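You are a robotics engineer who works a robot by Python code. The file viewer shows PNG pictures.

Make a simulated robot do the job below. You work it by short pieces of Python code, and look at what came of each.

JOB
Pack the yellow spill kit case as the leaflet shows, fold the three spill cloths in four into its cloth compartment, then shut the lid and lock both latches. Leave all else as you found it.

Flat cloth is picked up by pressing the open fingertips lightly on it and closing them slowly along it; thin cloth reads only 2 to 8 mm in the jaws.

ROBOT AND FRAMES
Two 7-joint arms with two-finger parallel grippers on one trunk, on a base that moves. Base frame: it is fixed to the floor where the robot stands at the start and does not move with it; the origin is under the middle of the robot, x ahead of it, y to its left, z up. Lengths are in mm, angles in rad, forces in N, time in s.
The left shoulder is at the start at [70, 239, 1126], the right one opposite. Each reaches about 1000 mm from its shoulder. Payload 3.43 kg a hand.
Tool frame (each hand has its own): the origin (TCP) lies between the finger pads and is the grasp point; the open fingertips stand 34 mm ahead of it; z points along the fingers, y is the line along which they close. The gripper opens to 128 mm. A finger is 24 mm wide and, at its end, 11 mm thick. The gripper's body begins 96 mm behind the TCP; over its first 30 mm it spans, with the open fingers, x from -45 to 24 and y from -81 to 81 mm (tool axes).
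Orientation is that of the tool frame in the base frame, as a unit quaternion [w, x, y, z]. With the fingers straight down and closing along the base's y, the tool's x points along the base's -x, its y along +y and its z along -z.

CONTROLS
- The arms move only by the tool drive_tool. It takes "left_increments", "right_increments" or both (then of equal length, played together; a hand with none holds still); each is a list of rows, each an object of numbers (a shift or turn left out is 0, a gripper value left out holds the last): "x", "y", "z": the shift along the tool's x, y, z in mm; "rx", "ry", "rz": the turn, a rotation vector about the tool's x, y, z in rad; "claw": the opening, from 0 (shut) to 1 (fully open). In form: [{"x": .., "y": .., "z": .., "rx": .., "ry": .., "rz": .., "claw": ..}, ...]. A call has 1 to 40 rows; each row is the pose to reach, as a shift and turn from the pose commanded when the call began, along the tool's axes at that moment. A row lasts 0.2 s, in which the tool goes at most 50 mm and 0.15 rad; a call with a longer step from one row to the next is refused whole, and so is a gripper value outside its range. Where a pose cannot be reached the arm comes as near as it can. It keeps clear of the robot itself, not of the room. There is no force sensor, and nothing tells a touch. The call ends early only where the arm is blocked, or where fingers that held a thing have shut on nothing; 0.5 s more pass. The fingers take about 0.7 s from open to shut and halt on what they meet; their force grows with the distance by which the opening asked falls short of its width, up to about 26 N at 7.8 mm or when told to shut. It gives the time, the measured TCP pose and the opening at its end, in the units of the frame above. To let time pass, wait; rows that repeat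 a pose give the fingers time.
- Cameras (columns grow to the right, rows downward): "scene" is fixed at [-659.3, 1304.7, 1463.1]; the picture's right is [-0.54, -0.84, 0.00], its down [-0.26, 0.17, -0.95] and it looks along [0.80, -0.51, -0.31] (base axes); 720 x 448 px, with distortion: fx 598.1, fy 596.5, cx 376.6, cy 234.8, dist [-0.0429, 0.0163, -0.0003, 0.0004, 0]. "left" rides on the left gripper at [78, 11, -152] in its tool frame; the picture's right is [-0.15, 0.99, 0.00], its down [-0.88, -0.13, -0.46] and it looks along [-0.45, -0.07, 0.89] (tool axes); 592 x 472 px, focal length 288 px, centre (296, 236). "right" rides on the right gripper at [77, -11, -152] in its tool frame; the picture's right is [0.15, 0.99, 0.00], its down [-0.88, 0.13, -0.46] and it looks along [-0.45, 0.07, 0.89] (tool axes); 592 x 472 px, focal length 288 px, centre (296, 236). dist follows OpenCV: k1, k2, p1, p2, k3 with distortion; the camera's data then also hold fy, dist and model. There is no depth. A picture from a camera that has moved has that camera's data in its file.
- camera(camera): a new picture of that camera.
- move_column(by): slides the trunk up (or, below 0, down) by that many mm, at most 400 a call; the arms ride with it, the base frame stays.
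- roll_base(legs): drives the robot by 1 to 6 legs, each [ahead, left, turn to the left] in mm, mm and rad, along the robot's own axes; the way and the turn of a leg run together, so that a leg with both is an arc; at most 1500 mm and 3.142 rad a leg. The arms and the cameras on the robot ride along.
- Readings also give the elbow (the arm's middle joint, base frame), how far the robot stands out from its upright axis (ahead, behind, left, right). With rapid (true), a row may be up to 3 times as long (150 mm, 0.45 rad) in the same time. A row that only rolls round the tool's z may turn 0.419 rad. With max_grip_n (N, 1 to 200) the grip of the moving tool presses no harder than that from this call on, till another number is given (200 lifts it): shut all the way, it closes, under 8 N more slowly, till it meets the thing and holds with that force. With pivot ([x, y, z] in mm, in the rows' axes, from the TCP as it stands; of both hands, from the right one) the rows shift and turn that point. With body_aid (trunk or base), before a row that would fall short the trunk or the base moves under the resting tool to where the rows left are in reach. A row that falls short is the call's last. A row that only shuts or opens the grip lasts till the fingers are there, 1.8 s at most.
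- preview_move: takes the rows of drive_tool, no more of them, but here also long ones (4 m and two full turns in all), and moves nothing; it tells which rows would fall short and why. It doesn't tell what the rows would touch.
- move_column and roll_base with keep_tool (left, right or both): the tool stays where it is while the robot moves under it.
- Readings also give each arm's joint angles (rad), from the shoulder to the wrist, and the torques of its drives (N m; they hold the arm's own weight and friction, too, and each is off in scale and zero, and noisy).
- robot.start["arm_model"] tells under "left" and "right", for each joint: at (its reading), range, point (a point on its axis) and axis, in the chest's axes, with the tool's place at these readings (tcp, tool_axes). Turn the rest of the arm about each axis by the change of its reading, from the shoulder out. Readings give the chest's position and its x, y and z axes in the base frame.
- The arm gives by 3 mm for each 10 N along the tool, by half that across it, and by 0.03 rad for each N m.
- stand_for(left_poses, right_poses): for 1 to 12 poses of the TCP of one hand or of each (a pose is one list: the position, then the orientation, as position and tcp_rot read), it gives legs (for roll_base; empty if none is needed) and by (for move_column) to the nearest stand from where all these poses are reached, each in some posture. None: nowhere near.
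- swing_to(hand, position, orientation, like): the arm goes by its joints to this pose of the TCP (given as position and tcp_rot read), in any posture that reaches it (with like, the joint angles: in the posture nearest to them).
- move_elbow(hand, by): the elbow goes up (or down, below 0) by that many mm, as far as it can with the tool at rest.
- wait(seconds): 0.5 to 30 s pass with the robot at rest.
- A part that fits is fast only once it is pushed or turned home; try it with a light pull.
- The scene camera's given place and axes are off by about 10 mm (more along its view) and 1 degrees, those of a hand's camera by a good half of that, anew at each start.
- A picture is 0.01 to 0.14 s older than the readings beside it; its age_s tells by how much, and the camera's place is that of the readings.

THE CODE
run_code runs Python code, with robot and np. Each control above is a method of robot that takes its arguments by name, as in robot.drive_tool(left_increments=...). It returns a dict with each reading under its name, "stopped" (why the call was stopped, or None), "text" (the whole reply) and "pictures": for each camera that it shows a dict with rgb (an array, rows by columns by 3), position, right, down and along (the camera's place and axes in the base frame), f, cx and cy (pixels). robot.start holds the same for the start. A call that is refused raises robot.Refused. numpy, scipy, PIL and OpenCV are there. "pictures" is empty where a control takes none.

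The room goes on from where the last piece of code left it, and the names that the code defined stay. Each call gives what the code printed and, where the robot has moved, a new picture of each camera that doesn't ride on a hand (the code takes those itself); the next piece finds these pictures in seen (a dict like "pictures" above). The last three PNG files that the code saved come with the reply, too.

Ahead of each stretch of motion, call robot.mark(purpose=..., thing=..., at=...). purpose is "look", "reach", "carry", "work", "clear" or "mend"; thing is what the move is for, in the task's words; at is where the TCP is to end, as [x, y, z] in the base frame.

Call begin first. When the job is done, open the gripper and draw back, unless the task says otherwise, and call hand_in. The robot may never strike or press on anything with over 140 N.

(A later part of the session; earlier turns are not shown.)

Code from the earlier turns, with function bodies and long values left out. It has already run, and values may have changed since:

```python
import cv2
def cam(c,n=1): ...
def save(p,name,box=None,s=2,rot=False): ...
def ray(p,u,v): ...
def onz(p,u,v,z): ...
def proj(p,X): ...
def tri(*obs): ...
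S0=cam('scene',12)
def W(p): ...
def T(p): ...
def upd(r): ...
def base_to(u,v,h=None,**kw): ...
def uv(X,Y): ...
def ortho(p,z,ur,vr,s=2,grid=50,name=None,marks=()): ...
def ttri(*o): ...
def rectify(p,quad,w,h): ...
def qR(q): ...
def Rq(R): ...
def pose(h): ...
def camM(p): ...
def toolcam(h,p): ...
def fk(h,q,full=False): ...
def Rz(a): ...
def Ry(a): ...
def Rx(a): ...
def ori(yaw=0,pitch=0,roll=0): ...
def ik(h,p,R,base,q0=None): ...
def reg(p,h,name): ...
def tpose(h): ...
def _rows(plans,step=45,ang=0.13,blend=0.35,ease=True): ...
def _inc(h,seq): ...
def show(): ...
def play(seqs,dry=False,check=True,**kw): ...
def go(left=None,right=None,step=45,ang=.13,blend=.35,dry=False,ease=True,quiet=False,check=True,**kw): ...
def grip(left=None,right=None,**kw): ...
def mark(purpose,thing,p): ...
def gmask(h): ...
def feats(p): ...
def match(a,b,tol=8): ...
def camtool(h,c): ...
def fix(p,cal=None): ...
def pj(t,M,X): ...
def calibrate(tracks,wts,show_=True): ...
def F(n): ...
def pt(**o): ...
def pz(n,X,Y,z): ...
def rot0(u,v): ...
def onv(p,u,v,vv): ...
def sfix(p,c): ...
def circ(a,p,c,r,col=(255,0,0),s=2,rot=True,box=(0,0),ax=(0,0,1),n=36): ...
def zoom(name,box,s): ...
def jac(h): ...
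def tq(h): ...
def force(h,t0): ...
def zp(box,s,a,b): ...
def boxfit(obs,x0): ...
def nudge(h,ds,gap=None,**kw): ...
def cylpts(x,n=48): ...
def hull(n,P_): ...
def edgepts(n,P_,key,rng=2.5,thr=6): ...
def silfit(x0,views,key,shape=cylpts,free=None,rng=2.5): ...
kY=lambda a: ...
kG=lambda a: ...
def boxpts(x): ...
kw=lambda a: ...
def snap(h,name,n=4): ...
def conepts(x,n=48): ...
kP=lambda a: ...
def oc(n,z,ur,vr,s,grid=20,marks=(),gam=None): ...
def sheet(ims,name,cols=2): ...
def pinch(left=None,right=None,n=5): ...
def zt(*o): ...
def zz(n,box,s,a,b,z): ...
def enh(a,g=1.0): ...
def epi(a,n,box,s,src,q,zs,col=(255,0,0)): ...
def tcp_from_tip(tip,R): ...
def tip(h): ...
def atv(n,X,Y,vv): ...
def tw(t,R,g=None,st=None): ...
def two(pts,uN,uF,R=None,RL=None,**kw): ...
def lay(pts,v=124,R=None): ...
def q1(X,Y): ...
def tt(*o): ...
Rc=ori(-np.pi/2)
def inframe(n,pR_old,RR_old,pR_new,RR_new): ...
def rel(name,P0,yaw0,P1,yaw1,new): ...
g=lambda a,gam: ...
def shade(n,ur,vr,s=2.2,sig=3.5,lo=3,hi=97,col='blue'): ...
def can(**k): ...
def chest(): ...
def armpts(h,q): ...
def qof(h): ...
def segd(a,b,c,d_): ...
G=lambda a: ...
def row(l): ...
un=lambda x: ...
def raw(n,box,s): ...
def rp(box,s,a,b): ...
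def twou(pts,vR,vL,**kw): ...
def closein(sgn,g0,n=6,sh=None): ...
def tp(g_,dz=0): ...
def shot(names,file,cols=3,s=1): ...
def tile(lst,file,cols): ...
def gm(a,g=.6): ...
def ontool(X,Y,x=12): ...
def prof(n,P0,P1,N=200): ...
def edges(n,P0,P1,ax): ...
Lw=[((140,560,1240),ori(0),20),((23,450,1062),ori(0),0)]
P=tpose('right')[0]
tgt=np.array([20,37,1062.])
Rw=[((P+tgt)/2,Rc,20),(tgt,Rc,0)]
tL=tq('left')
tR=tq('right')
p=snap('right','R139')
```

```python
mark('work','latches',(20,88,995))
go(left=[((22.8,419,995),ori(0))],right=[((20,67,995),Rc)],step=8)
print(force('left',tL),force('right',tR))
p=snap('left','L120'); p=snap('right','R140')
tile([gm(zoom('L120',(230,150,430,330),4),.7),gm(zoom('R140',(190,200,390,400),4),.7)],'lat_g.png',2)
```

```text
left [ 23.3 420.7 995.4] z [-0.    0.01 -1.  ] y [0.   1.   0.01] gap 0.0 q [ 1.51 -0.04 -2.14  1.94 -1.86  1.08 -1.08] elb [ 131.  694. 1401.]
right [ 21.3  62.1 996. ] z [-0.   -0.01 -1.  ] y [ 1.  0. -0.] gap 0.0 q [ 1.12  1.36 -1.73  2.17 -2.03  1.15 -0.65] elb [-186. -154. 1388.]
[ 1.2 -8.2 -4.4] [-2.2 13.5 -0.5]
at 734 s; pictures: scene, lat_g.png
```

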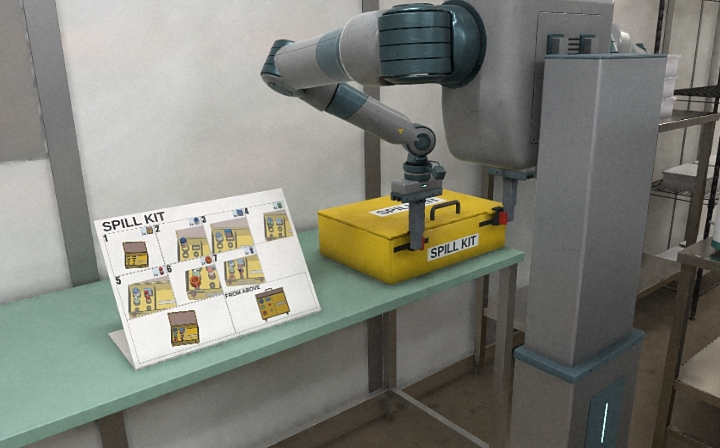

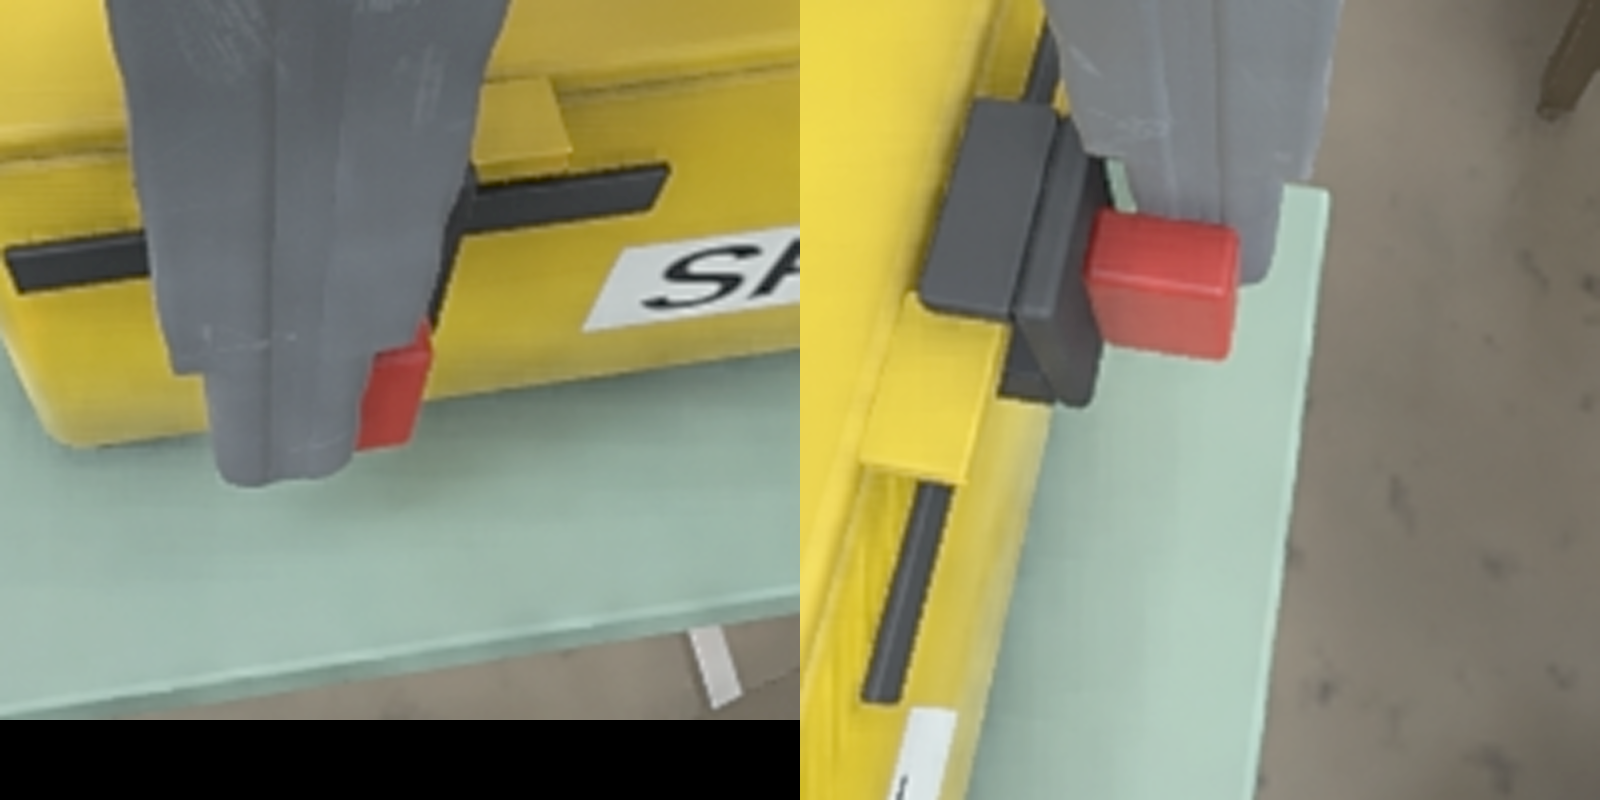

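```python
PL,RL=tpose('left'); PR,RR=tpose('right')
go(left=[(PL+[0,-24,0],RL)],right=[(PR+[-0.5,26,0],RR)],step=7)
print(force('left',tL),force('right',tR))
p=snap('left','L121'); p=snap('right','R141')
tile([gm(zoom('L121',(210,150,410,330),4),.7),gm(zoom('R141',(190,200,390,400),4),.7)],'lat_h.png',2)
```

```text
left [ 23.2 399.2 995.5] z [-0.    0.01 -1.  ] y [0.   1.   0.01] gap 0.0 q [ 1.51 -0.09 -2.13  1.88 -1.82  1.08 -1.09] elb [ 128.  672. 1401.]
right [ 21.5  86.6 996.1] z [-0.   -0.01 -1.  ] y [ 1. -0. -0.] gap 0.0 q [ 1.13  1.32 -1.75  2.21 -2.05  1.18 -0.56] elb [-170. -148. 1381.]
[  3.4 -14.5  -4.3] [-3.  17.4 -0.9]
at 736 s; pictures: scene, lat_h.png
```

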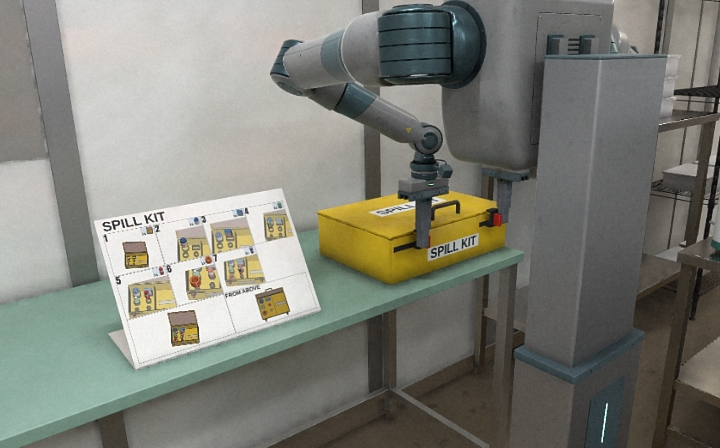

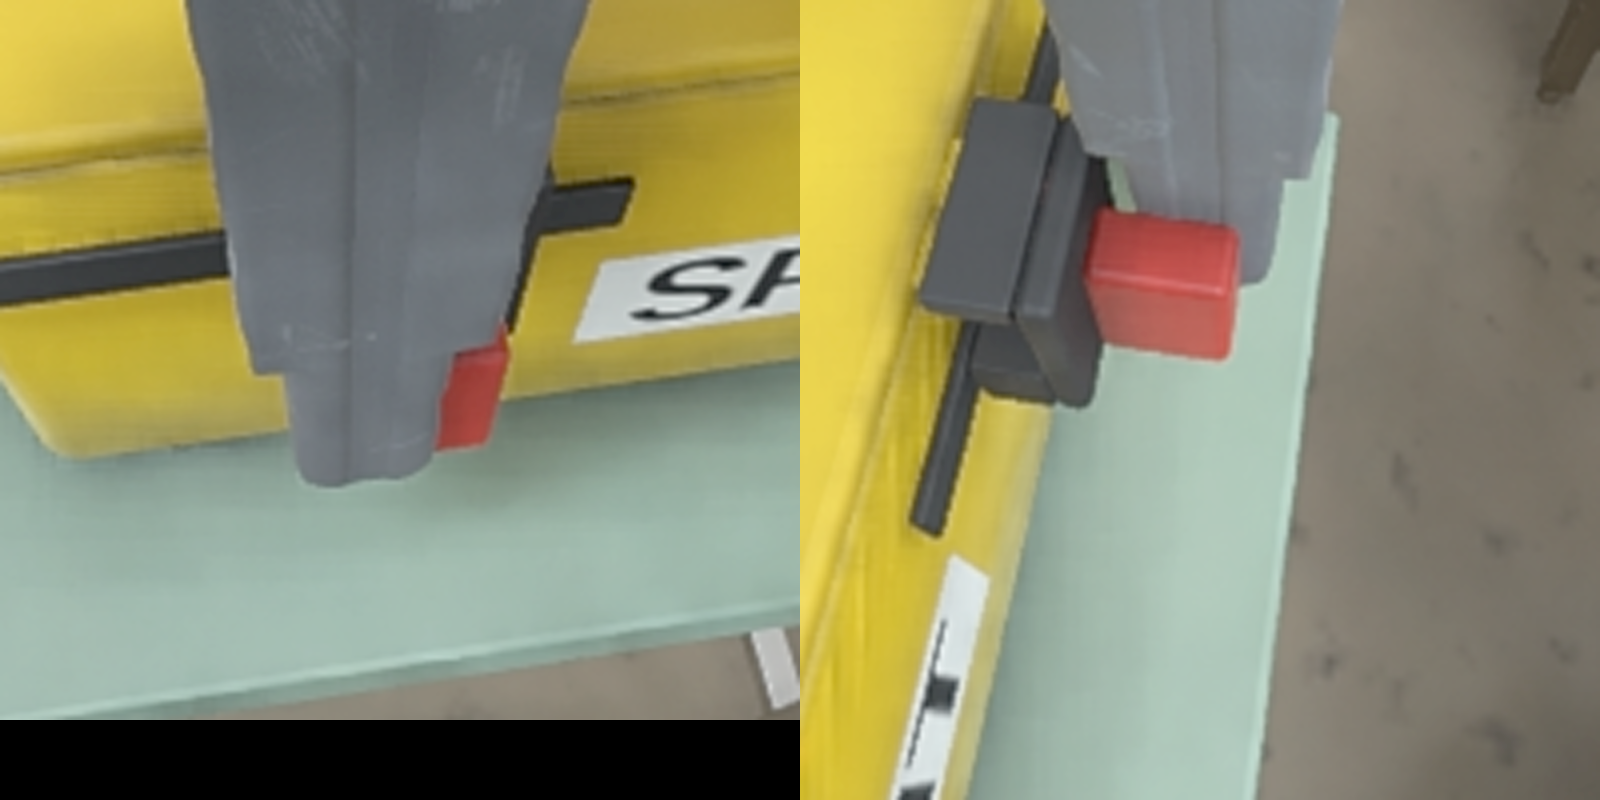

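```python
PL,RL=tpose('left'); PR,RR=tpose('right')
go(left=[(PL+[0,-4.5,0],RL)],right=[(PR+[0,4.5,0],RR)],step=3)
print(tpose('left')[0]-PL,tpose('right')[0]-PR)
print(force('left',tL),force('right',tR))
p=snap('left','L122'); p=snap('right','R142')
tile([gm(zoom('L122',(210,150,410,330),4),.7),gm(zoom('R142',(190,200,390,400),4),.7)],'lat_i.png',2)
```

```text
left [ 23.2 398.5 995.5] z [-0.    0.02 -1.  ] y [0.   1.   0.02] gap 0.0 q [ 1.51 -0.09 -2.13  1.88 -1.81  1.09 -1.09] elb [ 128.  670. 1401.]
right [ 21.5  86.7 996.1] z [-0.   -0.02 -1.  ] y [ 1. -0. -0.] gap 0.0 q [ 1.14  1.31 -1.76  2.21 -2.06  1.18 -0.56] elb [-169. -147. 1380.]
[ 0.01 -0.71  0.  ] [0.01 0.1  0.  ]
[  4.4 -25.1  -5.4] [-2.9 29.8 -4.1]
at 737 s; pictures: scene, lat_i.png
```

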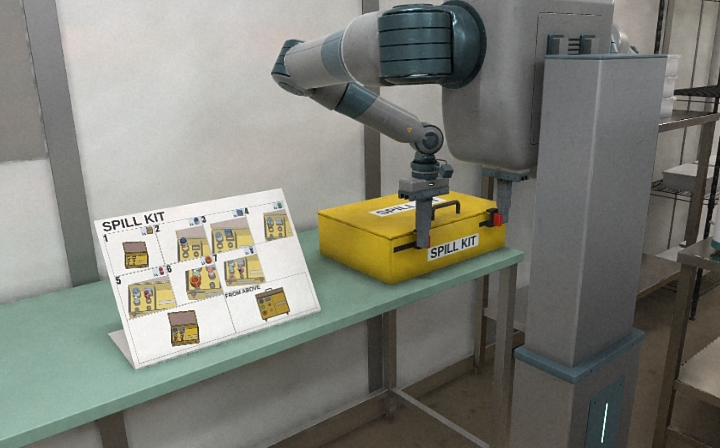

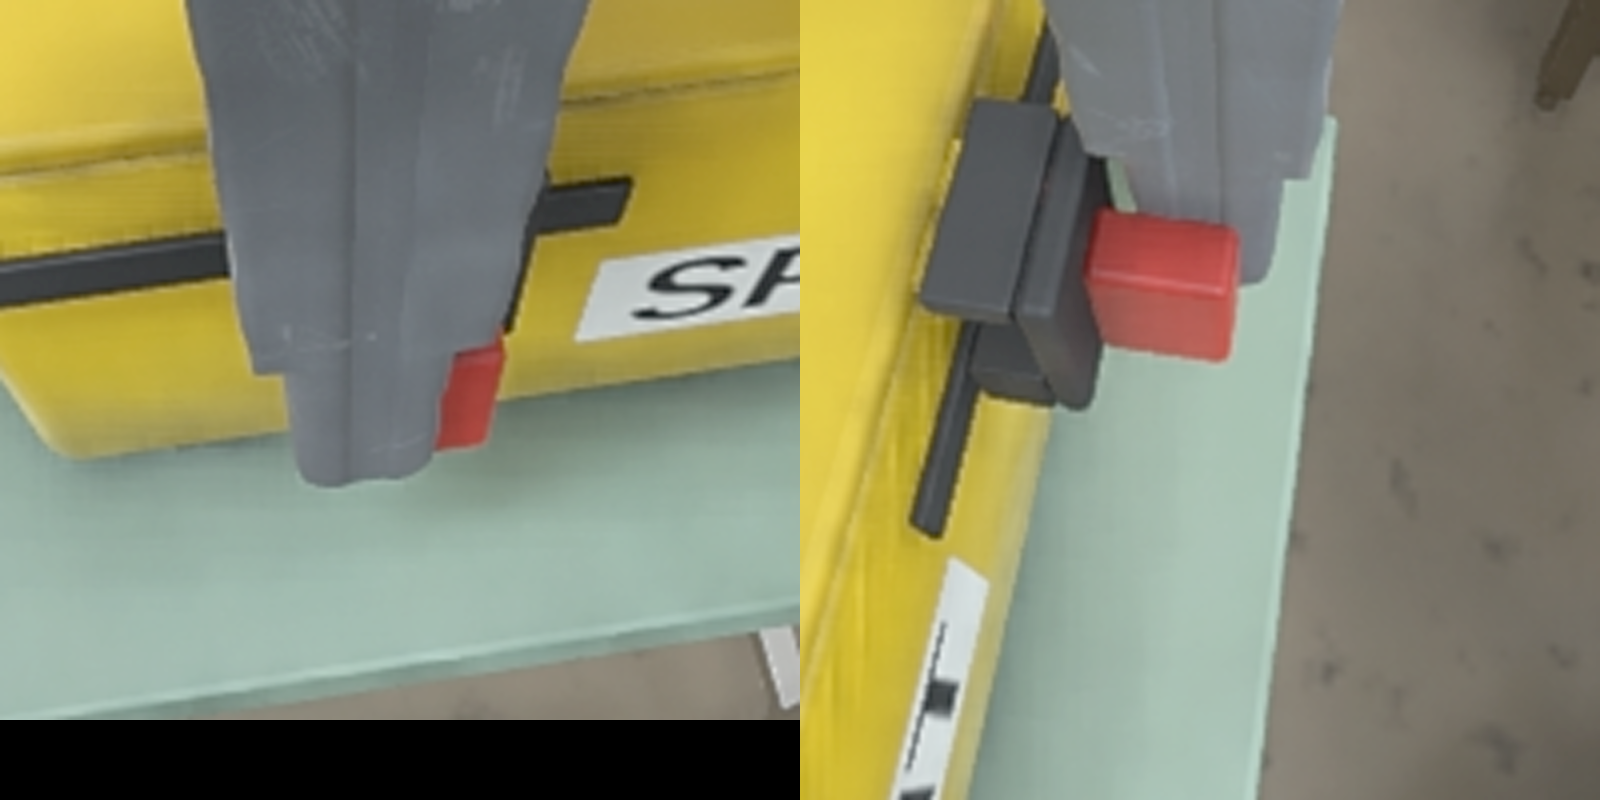

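```python
mark('clear','latches',(0,55,1170))
PL,RL=tpose('left'); PR,RR=tpose('right')
go(left=[(PL+[0,20,2],RL,0,10),(PL+[-6,28,70],RL,0,35),(PL+[-20,35,175],RL,128,40)],
   right=[(PR+[0,-22,2],RR,0,10),(PR+[-6,-32,70],RR,0,35),(PR+[-20,-42,175],RR,128,40)])
p=snap('left','L123'); save(p,'l123.png',rot=True)
p=snap('right','R143'); save(p,'r143.png',rot=True)
ims=[robot.camera(camera='scene')['pictures']['scene']['rgb'].astype(float) for i in range(6)]
a=np.mean(ims,0).astype(np.uint8)
tile([cv2.resize(a[170:300,305:535],None,fx=6,fy=6,interpolation=cv2.INTER_CUBIC),cv2.resize(S0['rgb'][170:300,305:535],None,fx=6,fy=6,interpolation=cv2.INTER_CUBIC)],'sc2.png',1)
```

```text
left [   2.7  429.6 1169.7] z [ 0. -0. -1.] y [-0.  1. -0.] gap 128.0 q [ 1.8   0.03 -1.89  2.17 -1.55  1.18 -1.04] elb [ 125.  720. 1534.]
right [   0.3   52.4 1169.7] z [-0. -0. -1.] y [ 1.    0.01 -0.  ] gap 128.0 q [ 1.39  1.55 -1.51  2.38 -1.67  1.49 -0.74] elb [-253. -170. 1439.]
at 739 s; pictures: scene, l123.png, r143.png, sc2.png
```

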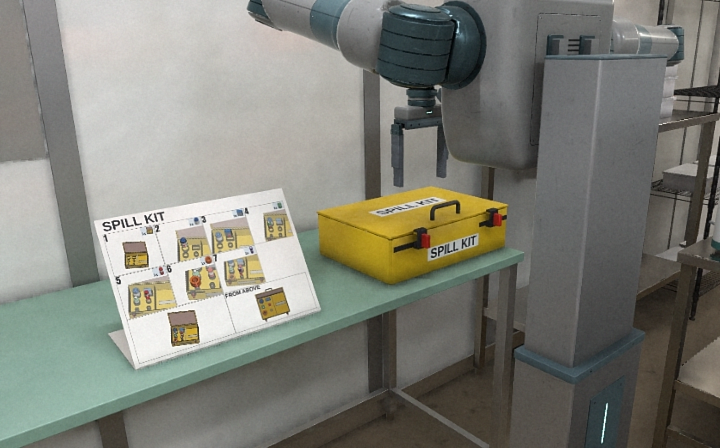

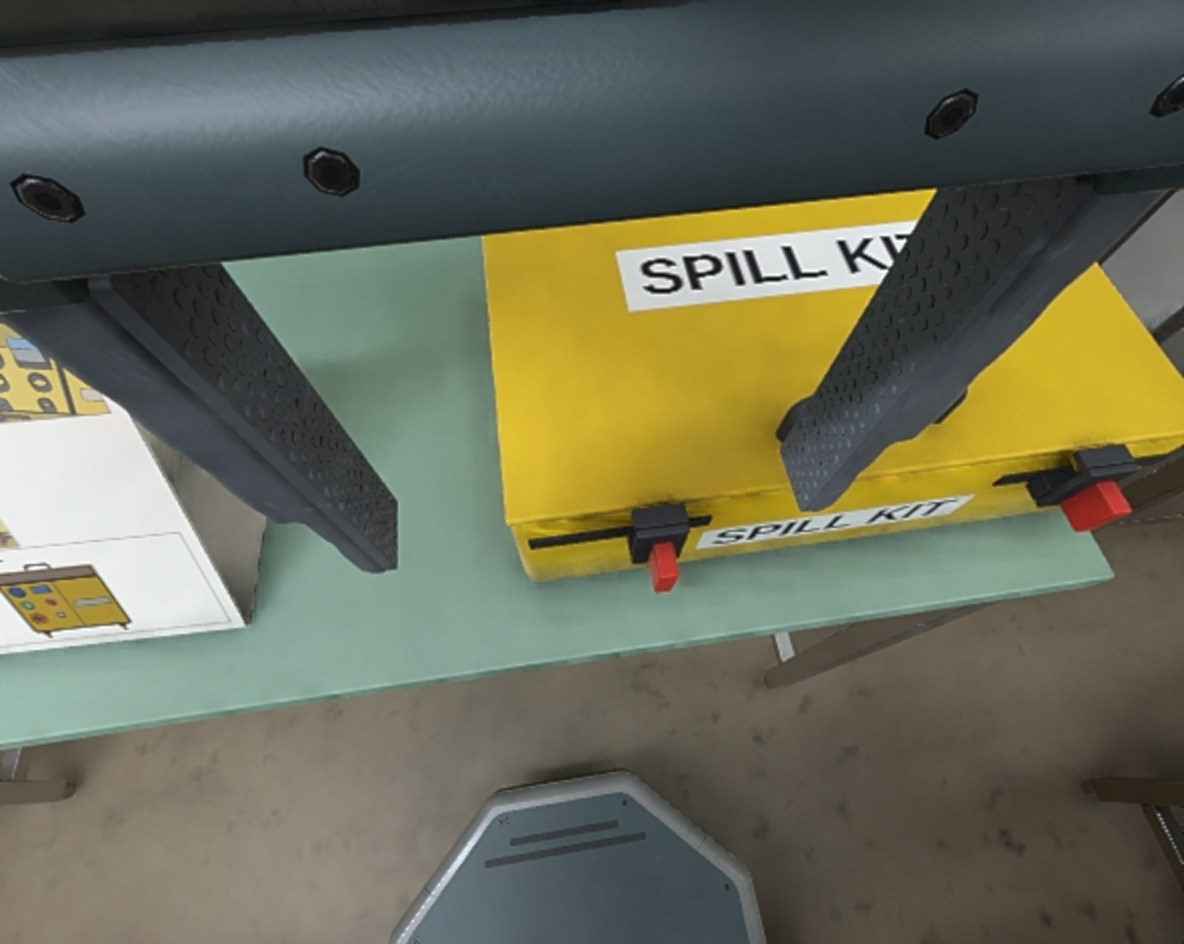

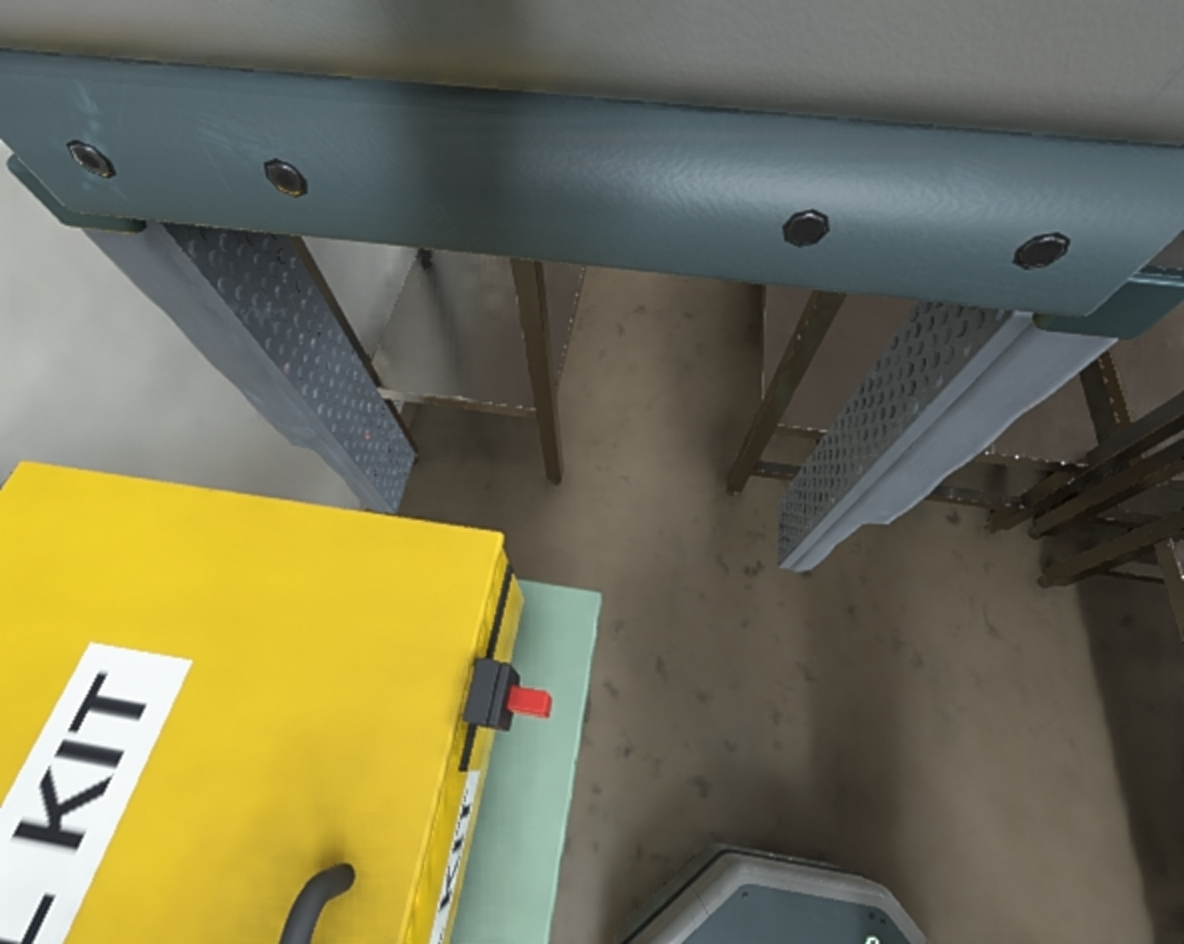

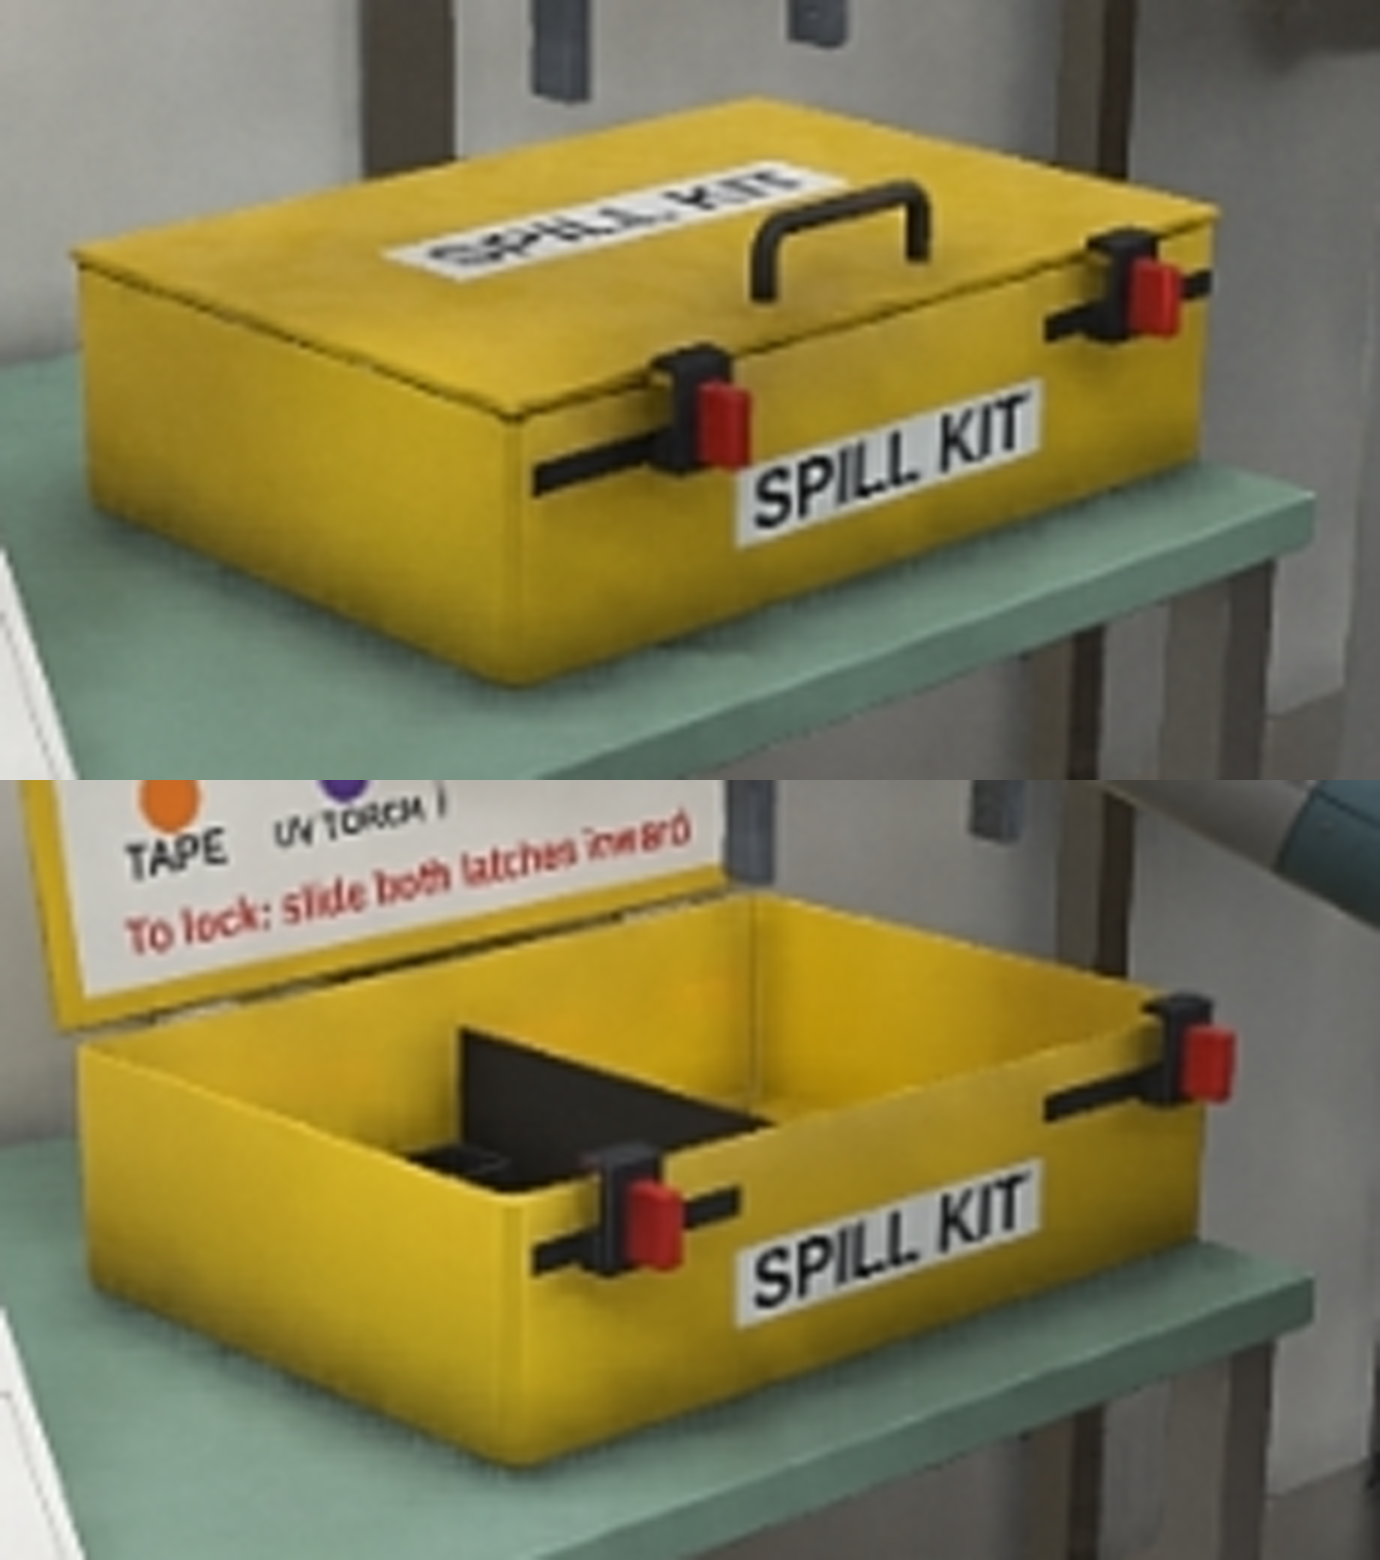

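```python
tile([oc('L123',985,(0,100),(330,480),6,grid=10),oc('R143',985,(0,100),(10,160),6,grid=10)],'lat_j.png',2)
a=np.mean([robot.camera(camera='scene')['pictures']['scene']['rgb'].astype(float) for i in range(4)],0)
tile([a.astype(np.uint8),S0['rgb']],'sc3.png',2)
```

```text
at 739 s; pictures: lat_j.png, sc3.png
```

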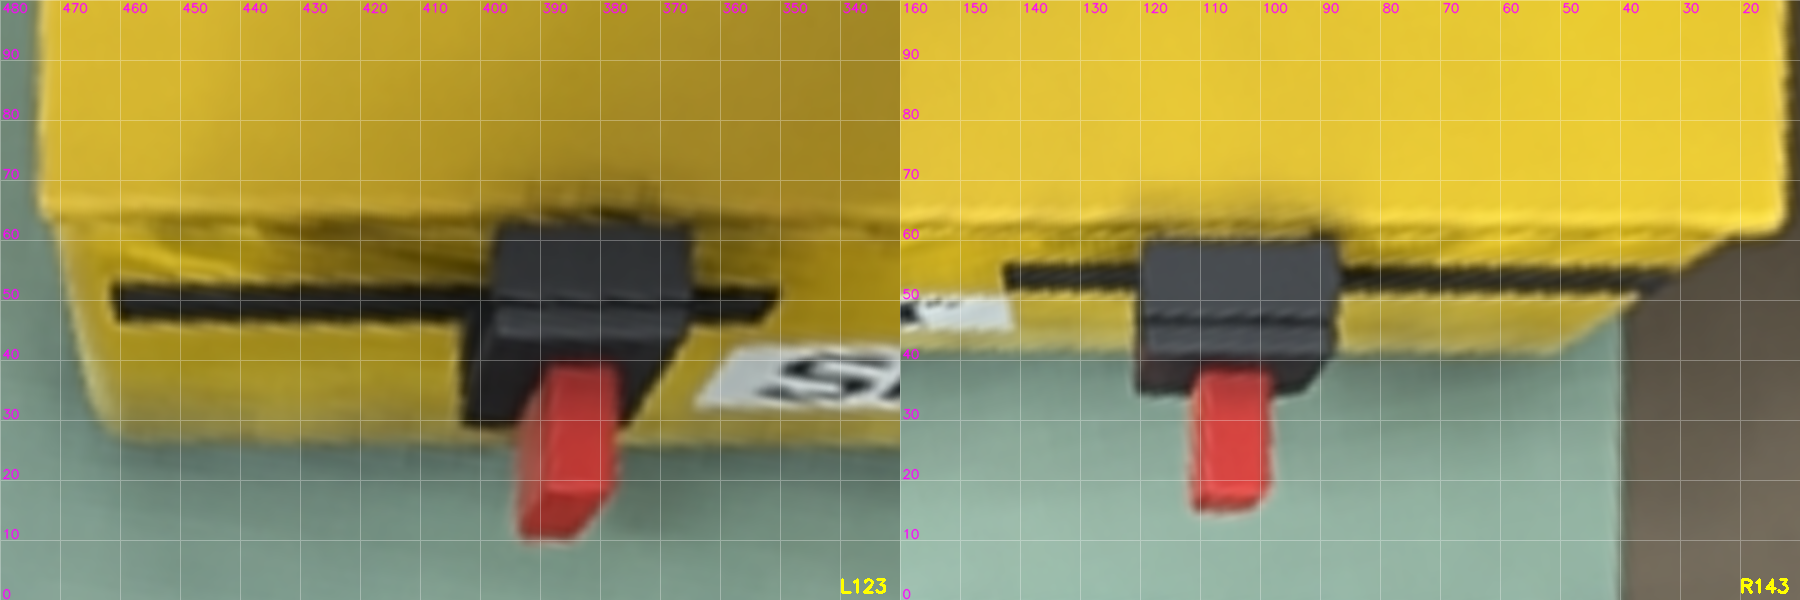

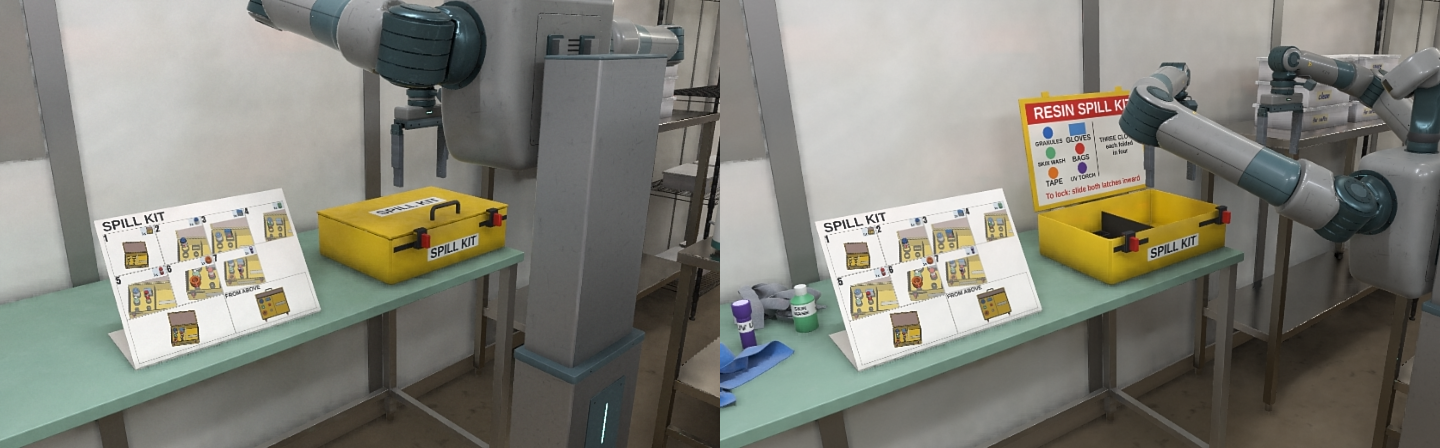

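Request:
hand_in()

```text
Handed in.
```

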